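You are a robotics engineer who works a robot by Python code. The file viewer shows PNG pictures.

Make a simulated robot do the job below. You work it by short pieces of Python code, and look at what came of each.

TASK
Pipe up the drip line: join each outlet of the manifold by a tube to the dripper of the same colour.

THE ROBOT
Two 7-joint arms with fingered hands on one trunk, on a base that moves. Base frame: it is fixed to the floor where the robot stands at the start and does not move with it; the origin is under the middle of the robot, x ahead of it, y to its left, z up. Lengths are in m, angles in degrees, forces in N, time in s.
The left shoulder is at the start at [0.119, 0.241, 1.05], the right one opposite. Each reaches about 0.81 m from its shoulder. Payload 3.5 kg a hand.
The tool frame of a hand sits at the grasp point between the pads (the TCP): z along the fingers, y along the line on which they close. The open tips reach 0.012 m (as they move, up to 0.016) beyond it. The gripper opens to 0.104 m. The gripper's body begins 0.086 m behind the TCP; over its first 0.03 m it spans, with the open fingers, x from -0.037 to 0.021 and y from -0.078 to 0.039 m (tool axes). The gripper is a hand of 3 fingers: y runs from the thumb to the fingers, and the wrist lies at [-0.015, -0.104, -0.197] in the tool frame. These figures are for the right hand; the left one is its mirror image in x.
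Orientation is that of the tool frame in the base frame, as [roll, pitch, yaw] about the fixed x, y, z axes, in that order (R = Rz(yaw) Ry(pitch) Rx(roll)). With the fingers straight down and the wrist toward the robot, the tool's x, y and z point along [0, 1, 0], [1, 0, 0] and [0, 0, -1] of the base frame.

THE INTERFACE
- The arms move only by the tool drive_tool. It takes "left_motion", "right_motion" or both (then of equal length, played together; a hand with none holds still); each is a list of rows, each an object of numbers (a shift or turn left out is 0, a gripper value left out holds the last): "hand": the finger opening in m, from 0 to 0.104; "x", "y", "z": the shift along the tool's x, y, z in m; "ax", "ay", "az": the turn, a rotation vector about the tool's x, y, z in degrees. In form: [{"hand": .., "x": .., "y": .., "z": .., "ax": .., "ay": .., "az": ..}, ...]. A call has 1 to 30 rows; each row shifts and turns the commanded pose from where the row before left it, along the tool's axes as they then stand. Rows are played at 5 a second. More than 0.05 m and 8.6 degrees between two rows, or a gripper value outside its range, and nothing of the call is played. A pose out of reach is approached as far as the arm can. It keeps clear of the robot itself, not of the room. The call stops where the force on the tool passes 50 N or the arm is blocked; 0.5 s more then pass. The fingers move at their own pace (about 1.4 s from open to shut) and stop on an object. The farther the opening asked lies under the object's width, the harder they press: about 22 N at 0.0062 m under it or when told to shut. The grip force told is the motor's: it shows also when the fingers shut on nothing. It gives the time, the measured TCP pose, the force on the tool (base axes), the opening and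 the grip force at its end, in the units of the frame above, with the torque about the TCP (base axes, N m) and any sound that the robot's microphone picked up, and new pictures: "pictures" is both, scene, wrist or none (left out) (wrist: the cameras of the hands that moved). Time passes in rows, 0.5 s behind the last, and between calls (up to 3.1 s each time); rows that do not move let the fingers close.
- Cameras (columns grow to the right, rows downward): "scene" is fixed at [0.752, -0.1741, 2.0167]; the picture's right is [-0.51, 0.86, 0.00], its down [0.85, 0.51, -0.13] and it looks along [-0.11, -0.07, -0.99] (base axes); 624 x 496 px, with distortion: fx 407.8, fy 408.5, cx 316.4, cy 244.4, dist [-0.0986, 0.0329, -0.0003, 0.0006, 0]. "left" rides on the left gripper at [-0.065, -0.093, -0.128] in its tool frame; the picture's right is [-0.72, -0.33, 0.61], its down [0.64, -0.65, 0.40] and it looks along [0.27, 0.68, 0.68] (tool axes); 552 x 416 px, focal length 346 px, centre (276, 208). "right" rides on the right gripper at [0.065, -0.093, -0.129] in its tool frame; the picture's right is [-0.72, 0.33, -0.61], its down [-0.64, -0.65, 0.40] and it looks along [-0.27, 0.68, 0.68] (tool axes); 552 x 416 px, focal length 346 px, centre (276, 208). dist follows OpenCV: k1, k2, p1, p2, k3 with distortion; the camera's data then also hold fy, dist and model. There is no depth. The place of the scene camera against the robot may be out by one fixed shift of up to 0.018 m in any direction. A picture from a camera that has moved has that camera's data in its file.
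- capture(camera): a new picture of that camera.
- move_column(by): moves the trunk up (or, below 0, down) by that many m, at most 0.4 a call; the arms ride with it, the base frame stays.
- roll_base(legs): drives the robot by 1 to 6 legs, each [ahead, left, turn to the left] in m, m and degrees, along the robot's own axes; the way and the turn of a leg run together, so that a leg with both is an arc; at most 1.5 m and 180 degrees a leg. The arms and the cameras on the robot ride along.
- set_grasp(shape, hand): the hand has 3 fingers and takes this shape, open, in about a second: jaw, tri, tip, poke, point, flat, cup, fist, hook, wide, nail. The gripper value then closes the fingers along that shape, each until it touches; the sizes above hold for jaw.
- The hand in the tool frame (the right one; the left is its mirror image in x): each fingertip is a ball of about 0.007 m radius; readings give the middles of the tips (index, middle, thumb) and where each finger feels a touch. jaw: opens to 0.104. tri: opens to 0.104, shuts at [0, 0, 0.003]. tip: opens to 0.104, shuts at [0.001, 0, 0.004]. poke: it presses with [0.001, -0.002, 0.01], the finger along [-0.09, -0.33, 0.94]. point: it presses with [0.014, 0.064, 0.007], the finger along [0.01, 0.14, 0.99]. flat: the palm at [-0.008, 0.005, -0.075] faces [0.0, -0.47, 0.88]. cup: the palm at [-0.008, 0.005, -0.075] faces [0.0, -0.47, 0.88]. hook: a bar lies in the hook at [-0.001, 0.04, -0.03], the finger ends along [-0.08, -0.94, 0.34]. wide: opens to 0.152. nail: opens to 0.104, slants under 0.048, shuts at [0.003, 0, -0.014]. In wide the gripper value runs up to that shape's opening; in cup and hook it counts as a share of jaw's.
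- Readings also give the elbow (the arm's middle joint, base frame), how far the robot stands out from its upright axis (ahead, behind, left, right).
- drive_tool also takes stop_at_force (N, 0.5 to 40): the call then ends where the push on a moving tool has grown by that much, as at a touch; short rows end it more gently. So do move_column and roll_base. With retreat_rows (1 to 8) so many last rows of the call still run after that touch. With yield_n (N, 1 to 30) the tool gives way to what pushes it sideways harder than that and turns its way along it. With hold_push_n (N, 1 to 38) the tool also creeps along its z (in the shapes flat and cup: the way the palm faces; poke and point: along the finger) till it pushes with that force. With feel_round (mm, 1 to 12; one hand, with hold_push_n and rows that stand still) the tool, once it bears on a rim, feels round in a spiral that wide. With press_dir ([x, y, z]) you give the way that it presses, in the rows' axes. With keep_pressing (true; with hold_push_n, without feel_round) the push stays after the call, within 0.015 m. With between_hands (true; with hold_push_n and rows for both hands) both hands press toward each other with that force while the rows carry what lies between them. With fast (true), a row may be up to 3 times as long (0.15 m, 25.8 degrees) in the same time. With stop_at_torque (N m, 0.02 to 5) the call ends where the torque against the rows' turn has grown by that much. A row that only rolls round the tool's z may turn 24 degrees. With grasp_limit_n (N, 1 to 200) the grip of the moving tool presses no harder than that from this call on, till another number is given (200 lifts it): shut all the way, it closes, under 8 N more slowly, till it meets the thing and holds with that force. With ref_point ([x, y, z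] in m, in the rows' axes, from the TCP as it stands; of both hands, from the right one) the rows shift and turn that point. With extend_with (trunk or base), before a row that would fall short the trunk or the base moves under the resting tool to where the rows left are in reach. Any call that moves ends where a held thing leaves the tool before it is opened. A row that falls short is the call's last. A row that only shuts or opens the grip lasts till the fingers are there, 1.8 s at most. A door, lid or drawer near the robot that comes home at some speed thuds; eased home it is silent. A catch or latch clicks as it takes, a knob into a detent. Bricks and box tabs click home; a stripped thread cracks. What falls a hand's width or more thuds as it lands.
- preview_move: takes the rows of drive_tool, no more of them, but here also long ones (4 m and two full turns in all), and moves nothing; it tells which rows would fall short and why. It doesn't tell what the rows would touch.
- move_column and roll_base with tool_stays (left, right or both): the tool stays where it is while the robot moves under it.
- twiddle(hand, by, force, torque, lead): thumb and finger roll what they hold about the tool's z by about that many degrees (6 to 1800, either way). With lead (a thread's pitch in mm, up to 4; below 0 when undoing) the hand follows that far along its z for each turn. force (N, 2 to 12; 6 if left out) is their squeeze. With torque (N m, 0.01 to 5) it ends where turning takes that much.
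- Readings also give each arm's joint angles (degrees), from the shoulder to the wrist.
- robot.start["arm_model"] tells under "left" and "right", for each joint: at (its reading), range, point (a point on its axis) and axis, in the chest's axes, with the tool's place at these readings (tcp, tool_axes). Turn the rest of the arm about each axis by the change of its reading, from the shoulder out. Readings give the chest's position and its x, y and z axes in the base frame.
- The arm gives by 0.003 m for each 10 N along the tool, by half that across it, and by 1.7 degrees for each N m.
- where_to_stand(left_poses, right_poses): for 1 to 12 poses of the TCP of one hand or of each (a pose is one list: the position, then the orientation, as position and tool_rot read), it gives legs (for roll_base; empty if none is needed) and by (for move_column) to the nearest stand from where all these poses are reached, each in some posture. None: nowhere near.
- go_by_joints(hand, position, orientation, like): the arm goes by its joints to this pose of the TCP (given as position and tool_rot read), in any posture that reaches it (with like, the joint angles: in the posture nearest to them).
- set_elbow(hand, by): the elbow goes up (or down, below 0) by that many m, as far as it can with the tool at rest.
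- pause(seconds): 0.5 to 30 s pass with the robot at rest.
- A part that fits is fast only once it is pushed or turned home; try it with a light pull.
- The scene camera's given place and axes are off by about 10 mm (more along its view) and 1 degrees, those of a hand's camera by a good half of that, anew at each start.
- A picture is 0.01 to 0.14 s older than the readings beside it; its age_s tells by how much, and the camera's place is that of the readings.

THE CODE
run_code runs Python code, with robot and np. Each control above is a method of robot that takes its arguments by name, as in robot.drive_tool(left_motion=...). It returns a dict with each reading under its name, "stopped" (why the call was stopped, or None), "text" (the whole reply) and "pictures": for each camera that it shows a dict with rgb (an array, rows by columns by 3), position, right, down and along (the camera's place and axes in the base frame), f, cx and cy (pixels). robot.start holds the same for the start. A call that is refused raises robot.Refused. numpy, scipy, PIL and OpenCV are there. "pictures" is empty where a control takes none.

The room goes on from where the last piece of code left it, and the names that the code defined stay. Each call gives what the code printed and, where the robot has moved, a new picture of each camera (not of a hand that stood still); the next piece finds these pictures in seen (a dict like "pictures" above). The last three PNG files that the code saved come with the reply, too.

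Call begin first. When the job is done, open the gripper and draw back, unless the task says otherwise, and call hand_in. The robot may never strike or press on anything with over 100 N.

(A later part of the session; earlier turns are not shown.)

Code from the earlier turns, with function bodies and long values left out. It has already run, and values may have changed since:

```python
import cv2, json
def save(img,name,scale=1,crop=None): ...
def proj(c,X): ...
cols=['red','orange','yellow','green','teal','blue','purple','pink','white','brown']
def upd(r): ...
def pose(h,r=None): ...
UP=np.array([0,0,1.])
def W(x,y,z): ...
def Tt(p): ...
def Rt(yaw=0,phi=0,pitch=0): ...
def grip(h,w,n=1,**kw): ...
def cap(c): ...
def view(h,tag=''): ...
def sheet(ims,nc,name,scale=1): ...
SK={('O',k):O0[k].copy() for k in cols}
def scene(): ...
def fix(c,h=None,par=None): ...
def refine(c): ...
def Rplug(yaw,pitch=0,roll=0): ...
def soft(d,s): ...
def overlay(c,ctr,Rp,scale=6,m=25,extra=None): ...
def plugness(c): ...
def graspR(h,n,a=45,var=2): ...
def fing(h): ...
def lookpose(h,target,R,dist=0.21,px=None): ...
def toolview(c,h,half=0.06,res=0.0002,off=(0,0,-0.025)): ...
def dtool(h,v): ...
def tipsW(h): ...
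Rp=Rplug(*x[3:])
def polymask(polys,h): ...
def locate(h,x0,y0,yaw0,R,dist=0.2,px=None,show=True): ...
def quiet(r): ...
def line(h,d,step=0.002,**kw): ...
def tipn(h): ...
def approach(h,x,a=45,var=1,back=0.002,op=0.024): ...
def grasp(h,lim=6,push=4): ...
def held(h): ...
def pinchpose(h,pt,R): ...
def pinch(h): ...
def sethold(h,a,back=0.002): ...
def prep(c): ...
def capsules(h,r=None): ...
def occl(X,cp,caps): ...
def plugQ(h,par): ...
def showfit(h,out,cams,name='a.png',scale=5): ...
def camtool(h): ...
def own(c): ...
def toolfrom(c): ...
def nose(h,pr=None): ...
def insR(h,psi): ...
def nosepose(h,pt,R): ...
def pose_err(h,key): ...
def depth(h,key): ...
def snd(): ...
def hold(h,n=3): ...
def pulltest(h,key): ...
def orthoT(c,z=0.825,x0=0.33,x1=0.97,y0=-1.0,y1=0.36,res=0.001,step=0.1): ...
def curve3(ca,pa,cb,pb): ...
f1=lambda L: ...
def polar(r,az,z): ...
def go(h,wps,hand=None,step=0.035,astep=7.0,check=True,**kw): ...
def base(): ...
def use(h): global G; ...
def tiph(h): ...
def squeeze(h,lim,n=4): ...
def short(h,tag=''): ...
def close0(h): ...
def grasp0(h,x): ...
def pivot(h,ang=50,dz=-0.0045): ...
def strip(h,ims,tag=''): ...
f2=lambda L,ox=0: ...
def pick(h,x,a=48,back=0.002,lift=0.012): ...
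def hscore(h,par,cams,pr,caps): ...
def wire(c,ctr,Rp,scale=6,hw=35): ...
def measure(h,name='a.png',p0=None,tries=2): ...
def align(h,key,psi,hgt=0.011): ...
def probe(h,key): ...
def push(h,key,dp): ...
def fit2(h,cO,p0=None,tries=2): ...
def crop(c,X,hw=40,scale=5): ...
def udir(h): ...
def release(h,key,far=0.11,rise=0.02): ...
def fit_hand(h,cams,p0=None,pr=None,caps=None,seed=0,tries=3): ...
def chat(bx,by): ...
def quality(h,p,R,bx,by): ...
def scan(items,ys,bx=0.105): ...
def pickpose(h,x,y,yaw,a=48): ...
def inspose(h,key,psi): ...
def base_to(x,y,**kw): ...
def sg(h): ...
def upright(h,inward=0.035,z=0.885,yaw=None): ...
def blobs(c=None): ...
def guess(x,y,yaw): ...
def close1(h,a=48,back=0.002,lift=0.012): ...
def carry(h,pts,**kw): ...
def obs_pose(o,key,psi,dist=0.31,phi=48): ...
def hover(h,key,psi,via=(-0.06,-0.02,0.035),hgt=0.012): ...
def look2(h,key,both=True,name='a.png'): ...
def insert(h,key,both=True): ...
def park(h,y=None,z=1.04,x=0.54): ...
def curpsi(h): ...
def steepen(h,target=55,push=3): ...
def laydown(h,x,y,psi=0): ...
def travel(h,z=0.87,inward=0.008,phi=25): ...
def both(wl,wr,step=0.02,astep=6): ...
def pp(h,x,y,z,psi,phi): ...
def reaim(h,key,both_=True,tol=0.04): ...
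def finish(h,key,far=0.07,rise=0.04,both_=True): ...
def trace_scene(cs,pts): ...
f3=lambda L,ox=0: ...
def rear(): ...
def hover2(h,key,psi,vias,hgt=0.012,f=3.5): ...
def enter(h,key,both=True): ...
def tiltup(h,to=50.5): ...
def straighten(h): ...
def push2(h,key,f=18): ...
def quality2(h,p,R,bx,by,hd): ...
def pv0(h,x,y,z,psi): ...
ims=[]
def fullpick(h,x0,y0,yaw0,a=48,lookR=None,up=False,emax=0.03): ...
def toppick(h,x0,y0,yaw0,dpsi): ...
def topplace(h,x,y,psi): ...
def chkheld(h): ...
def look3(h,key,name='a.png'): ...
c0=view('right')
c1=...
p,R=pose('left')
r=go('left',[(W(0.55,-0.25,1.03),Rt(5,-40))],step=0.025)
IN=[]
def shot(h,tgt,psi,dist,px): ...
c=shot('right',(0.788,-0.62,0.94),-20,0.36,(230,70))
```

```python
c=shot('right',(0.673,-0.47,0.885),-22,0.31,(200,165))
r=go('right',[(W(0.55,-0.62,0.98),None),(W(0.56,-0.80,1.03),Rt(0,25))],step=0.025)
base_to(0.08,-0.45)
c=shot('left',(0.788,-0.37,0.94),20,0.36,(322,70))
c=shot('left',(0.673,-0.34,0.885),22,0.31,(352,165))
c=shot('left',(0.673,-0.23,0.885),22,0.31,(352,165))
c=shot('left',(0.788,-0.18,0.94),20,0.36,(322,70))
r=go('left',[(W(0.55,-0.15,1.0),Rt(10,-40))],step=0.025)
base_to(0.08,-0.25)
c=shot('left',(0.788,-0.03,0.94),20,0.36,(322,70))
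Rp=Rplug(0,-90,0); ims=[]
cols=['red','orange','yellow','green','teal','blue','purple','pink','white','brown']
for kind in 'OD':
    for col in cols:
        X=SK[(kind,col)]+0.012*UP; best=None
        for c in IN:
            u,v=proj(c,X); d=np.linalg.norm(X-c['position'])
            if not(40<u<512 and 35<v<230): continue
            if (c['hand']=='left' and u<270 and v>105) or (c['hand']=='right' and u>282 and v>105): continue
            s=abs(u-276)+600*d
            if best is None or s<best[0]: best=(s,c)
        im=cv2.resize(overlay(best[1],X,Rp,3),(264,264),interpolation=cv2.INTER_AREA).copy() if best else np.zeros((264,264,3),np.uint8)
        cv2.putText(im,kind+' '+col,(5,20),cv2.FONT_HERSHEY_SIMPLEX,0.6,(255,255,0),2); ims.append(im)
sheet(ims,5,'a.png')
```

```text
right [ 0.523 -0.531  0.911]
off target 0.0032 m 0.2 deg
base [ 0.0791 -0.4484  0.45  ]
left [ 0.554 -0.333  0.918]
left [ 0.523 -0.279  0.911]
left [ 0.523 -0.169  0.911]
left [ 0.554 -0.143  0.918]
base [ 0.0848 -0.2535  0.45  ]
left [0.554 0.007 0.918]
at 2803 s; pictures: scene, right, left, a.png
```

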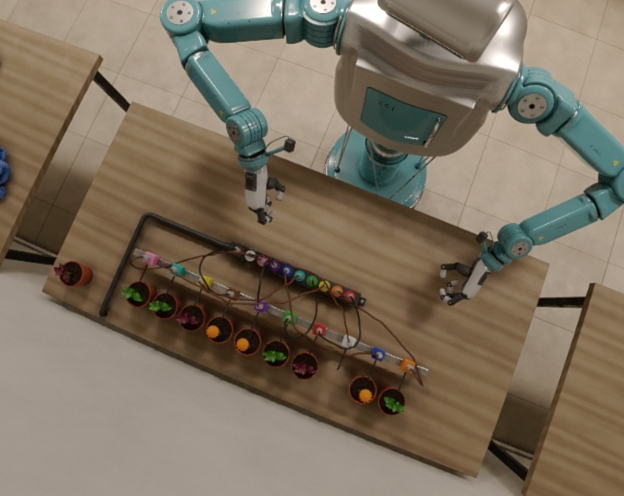

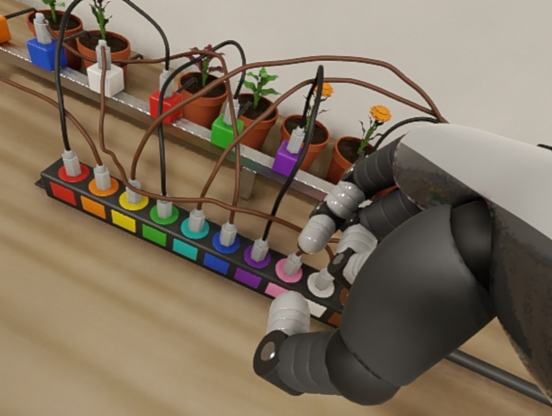

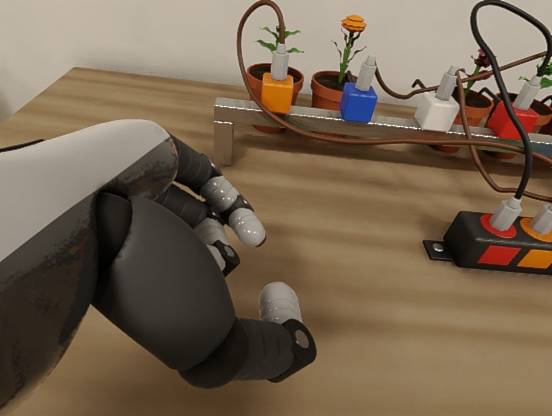

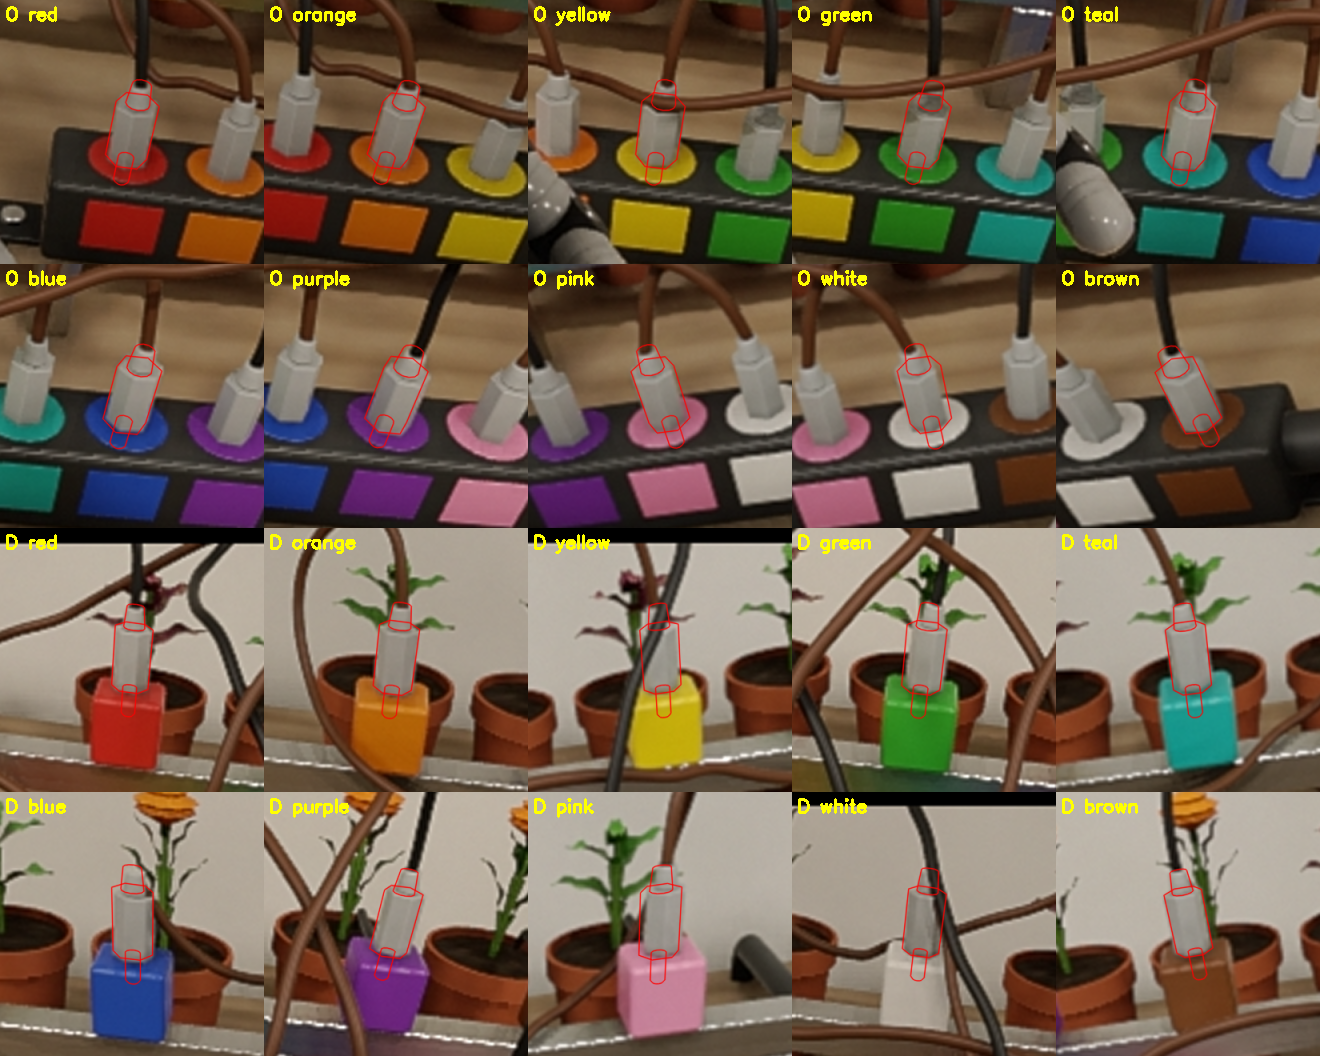

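```python
r=go('left',[(W(0.54,0.03,1.0),Rt(10,-35)),(W(0.55,0.05,1.06),Rt(0,-15))],step=0.025)
r=go('right',[(W(0.55,-0.55,1.06),Rt(0,15))],step=0.025)
base_to(-0.22,-0.25)
grip('left',0.08,7,grasp_limit_n=200); grip('right',0.08,7,grasp_limit_n=200)
upd(robot.pause(seconds=3)); print(snd())
s0=robot.start['pictures']['scene']['rgb']; s1=cap('scene')['rgb']
d=np.clip(np.abs(s0.astype(int)-s1.astype(int)).sum(2)*1.5,0,255).astype(np.uint8)
sheet([s0,s1,np.stack([d]*3,2)],3,'a.png')
save(orthoT(scene(),z=0.93,x0=0.6,x1=1.0,y0=-1.02,y1=0.12,res=0.0007),'b.png')
```

```text
base [-0.2228 -0.2483  0.35  ]
[]
at 2817 s; pictures: scene, right, left, a.png, b.png
```

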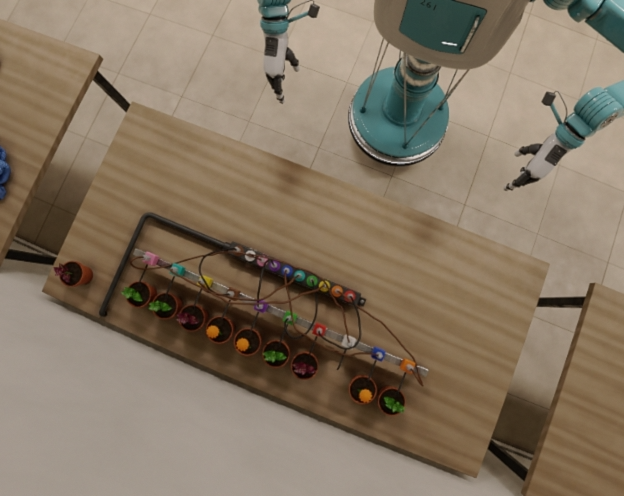

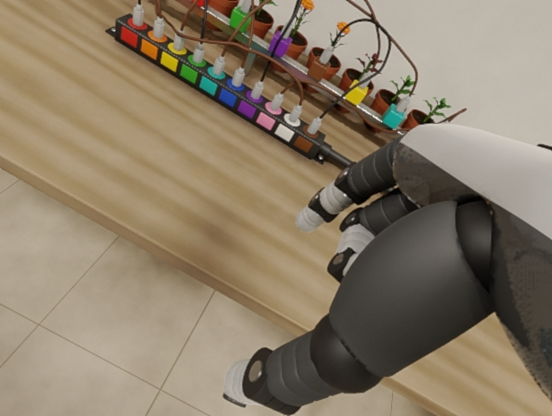

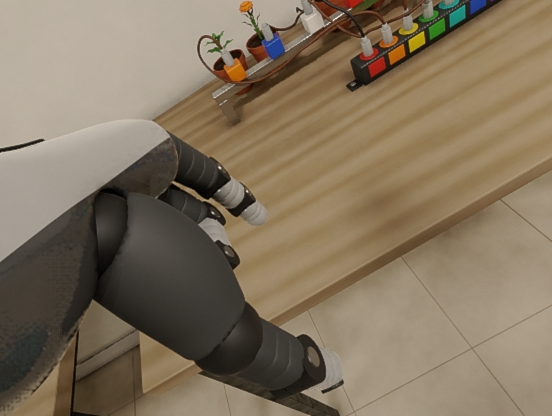

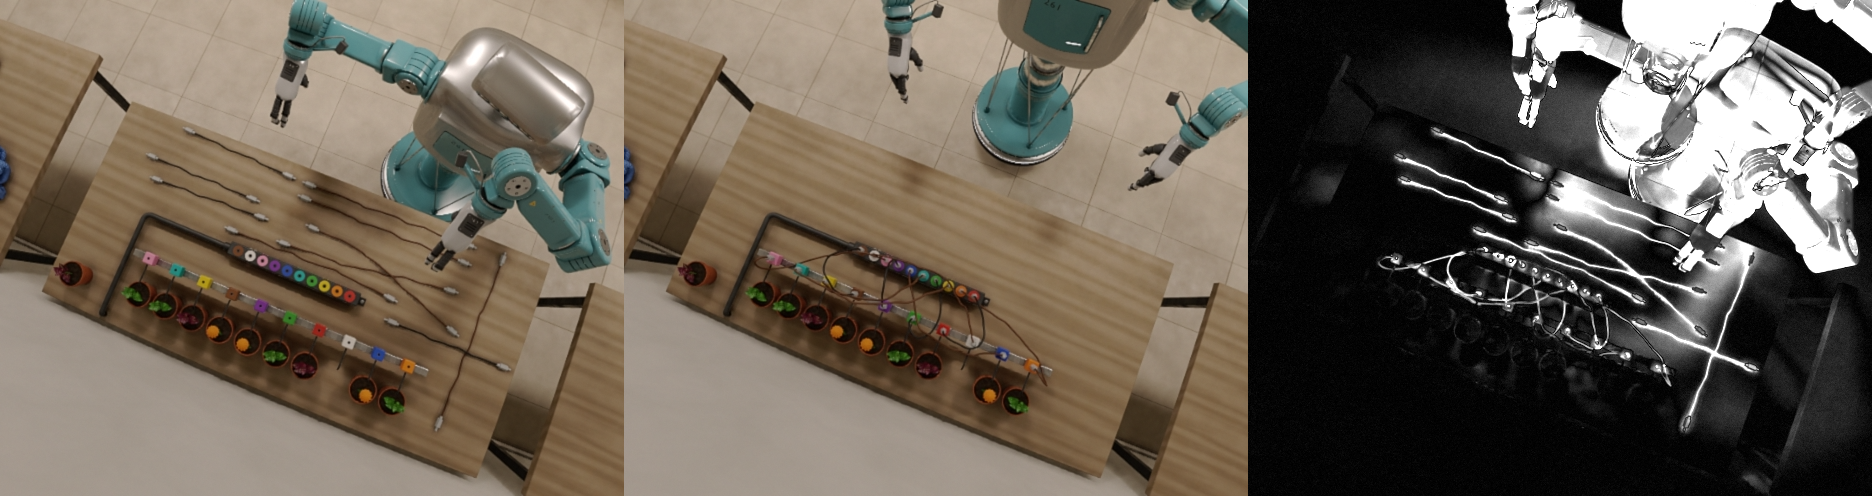

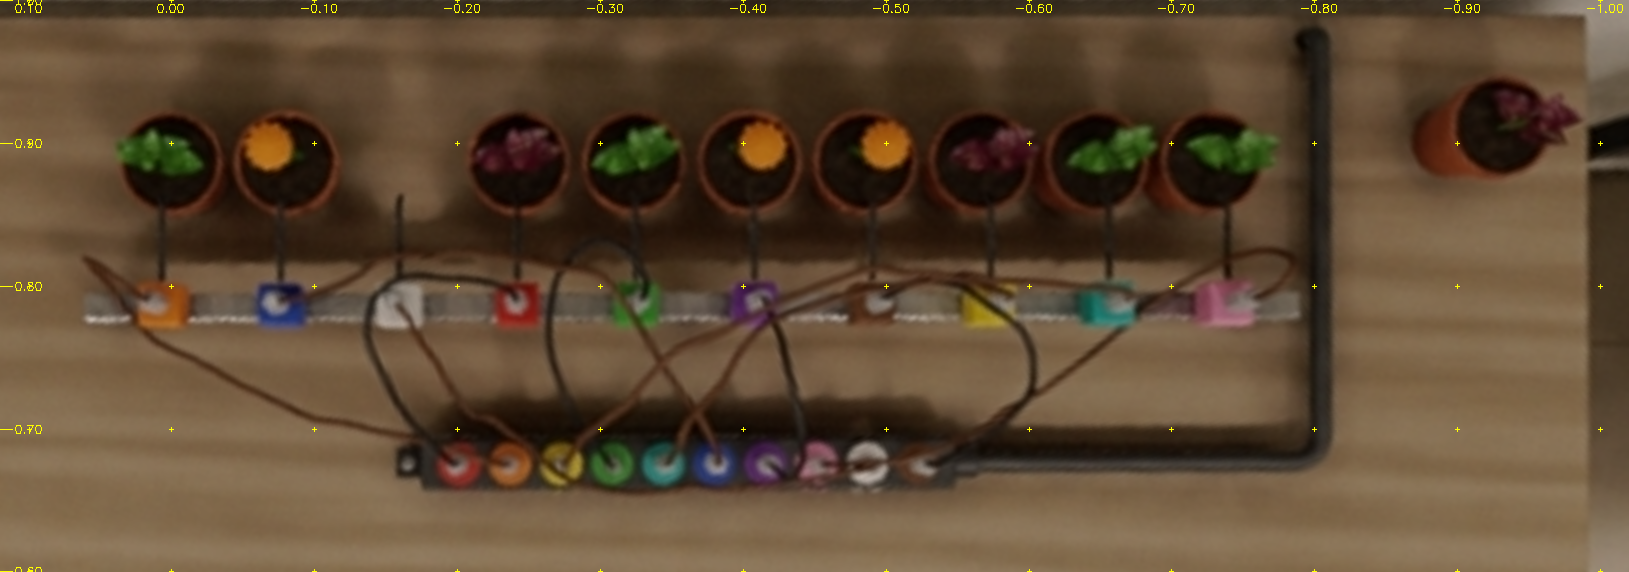

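```python
r = robot.pause(seconds=1.0)
print(r["text"][:1500])
c = robot.capture(camera="scene")
from PIL import Image
im = Image.fromarray(np.asarray(c["pictures"]["scene"]["rgb"]).astype(np.uint8))
im = im.resize((im.width*2, im.height*2), Image.LANCZOS)
im.save("final_scene.png")
```

```text
t: 2818.1
left_position: [0.2335, 0.0898, 1.061]
left_tool_rot: [179.7, 15.2, 98.7]
left_wrist_force: [-0.9, 0.4, -0.9]
left_mean force: [-0.34, 0.14, -0.05]
left_wrist_torque: [0.01, 0.01, -0.01]
left_gripper_width: 0.0806
left_grasp_force: 0.0
left_shape: nail
left_fingertips: [[0.0001, 0.0471, 0.0033], [0.0094, -0.0026, -0.0472], [-0.0003, -0.0477, 0.0022]]
left_joint angles: [75.1, 78.7, -59.2, 122.6, 74.8, -63.9, 50.3]
left_elbow: [-0.1221, 0.2659, 1.198]
right_position: [0.3206, -0.5042, 1.0587]
right_tool_rot: [-179.9, -15.1, 98.3]
right_wrist_force: [-0.5, -0.3, 0.1]
right_mean force: [-0.17, -0.11, -0.16]
right_wrist_torque: [-0.03, -0.01, 0.02]
right_gripper_width: 0.0801
right_grasp_force: 0.1
right_shape: nail
right_fingertips: [[0.0, 0.0471, 0.0039], [-0.0089, -0.003, -0.0481], [-0.0001, -0.0487, 0.0025]]
right_joint angles: [103.5, 80.8, -90.7, 124.0, 76.1, -58.8, 53.4]
right_elbow: [0.0349, -0.7885, 1.2219]
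trunk travel left (down, up): [-0.311, 0.443]
robot x, y, heading: [-0.1838, -0.2787, 8.9]
stands out: [0.528, 0.24, 0.6, 0.599]
chest position: [-0.1427, -0.274, 1.2174]
chest axes: [[0.9808, 0.1544, -0.1189], [-0.1555, 0.9878, 0.0], [0.1175, 0.0185, 0.9929]]
stops so far: 1, the hardest at 53 N
at 2818 s; pictures: scene, final_scene.png
```

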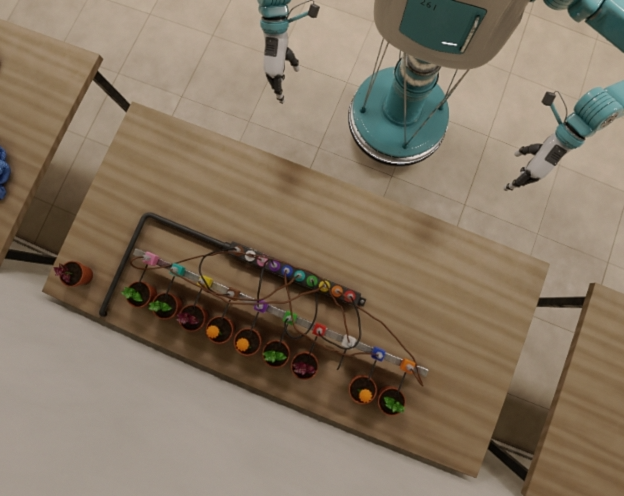

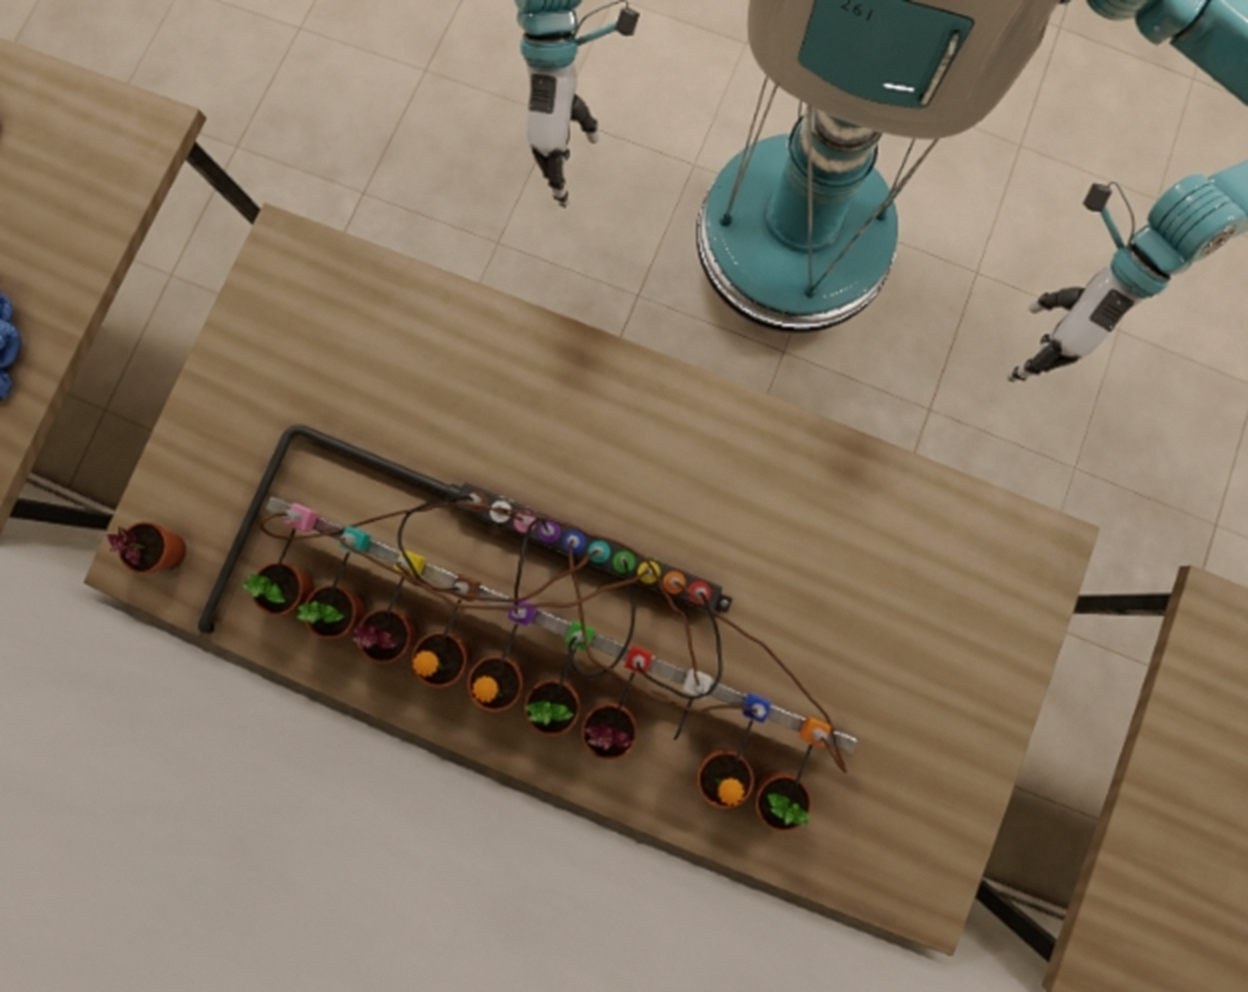

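Request:
hand_in()

```text
Handed in.
```

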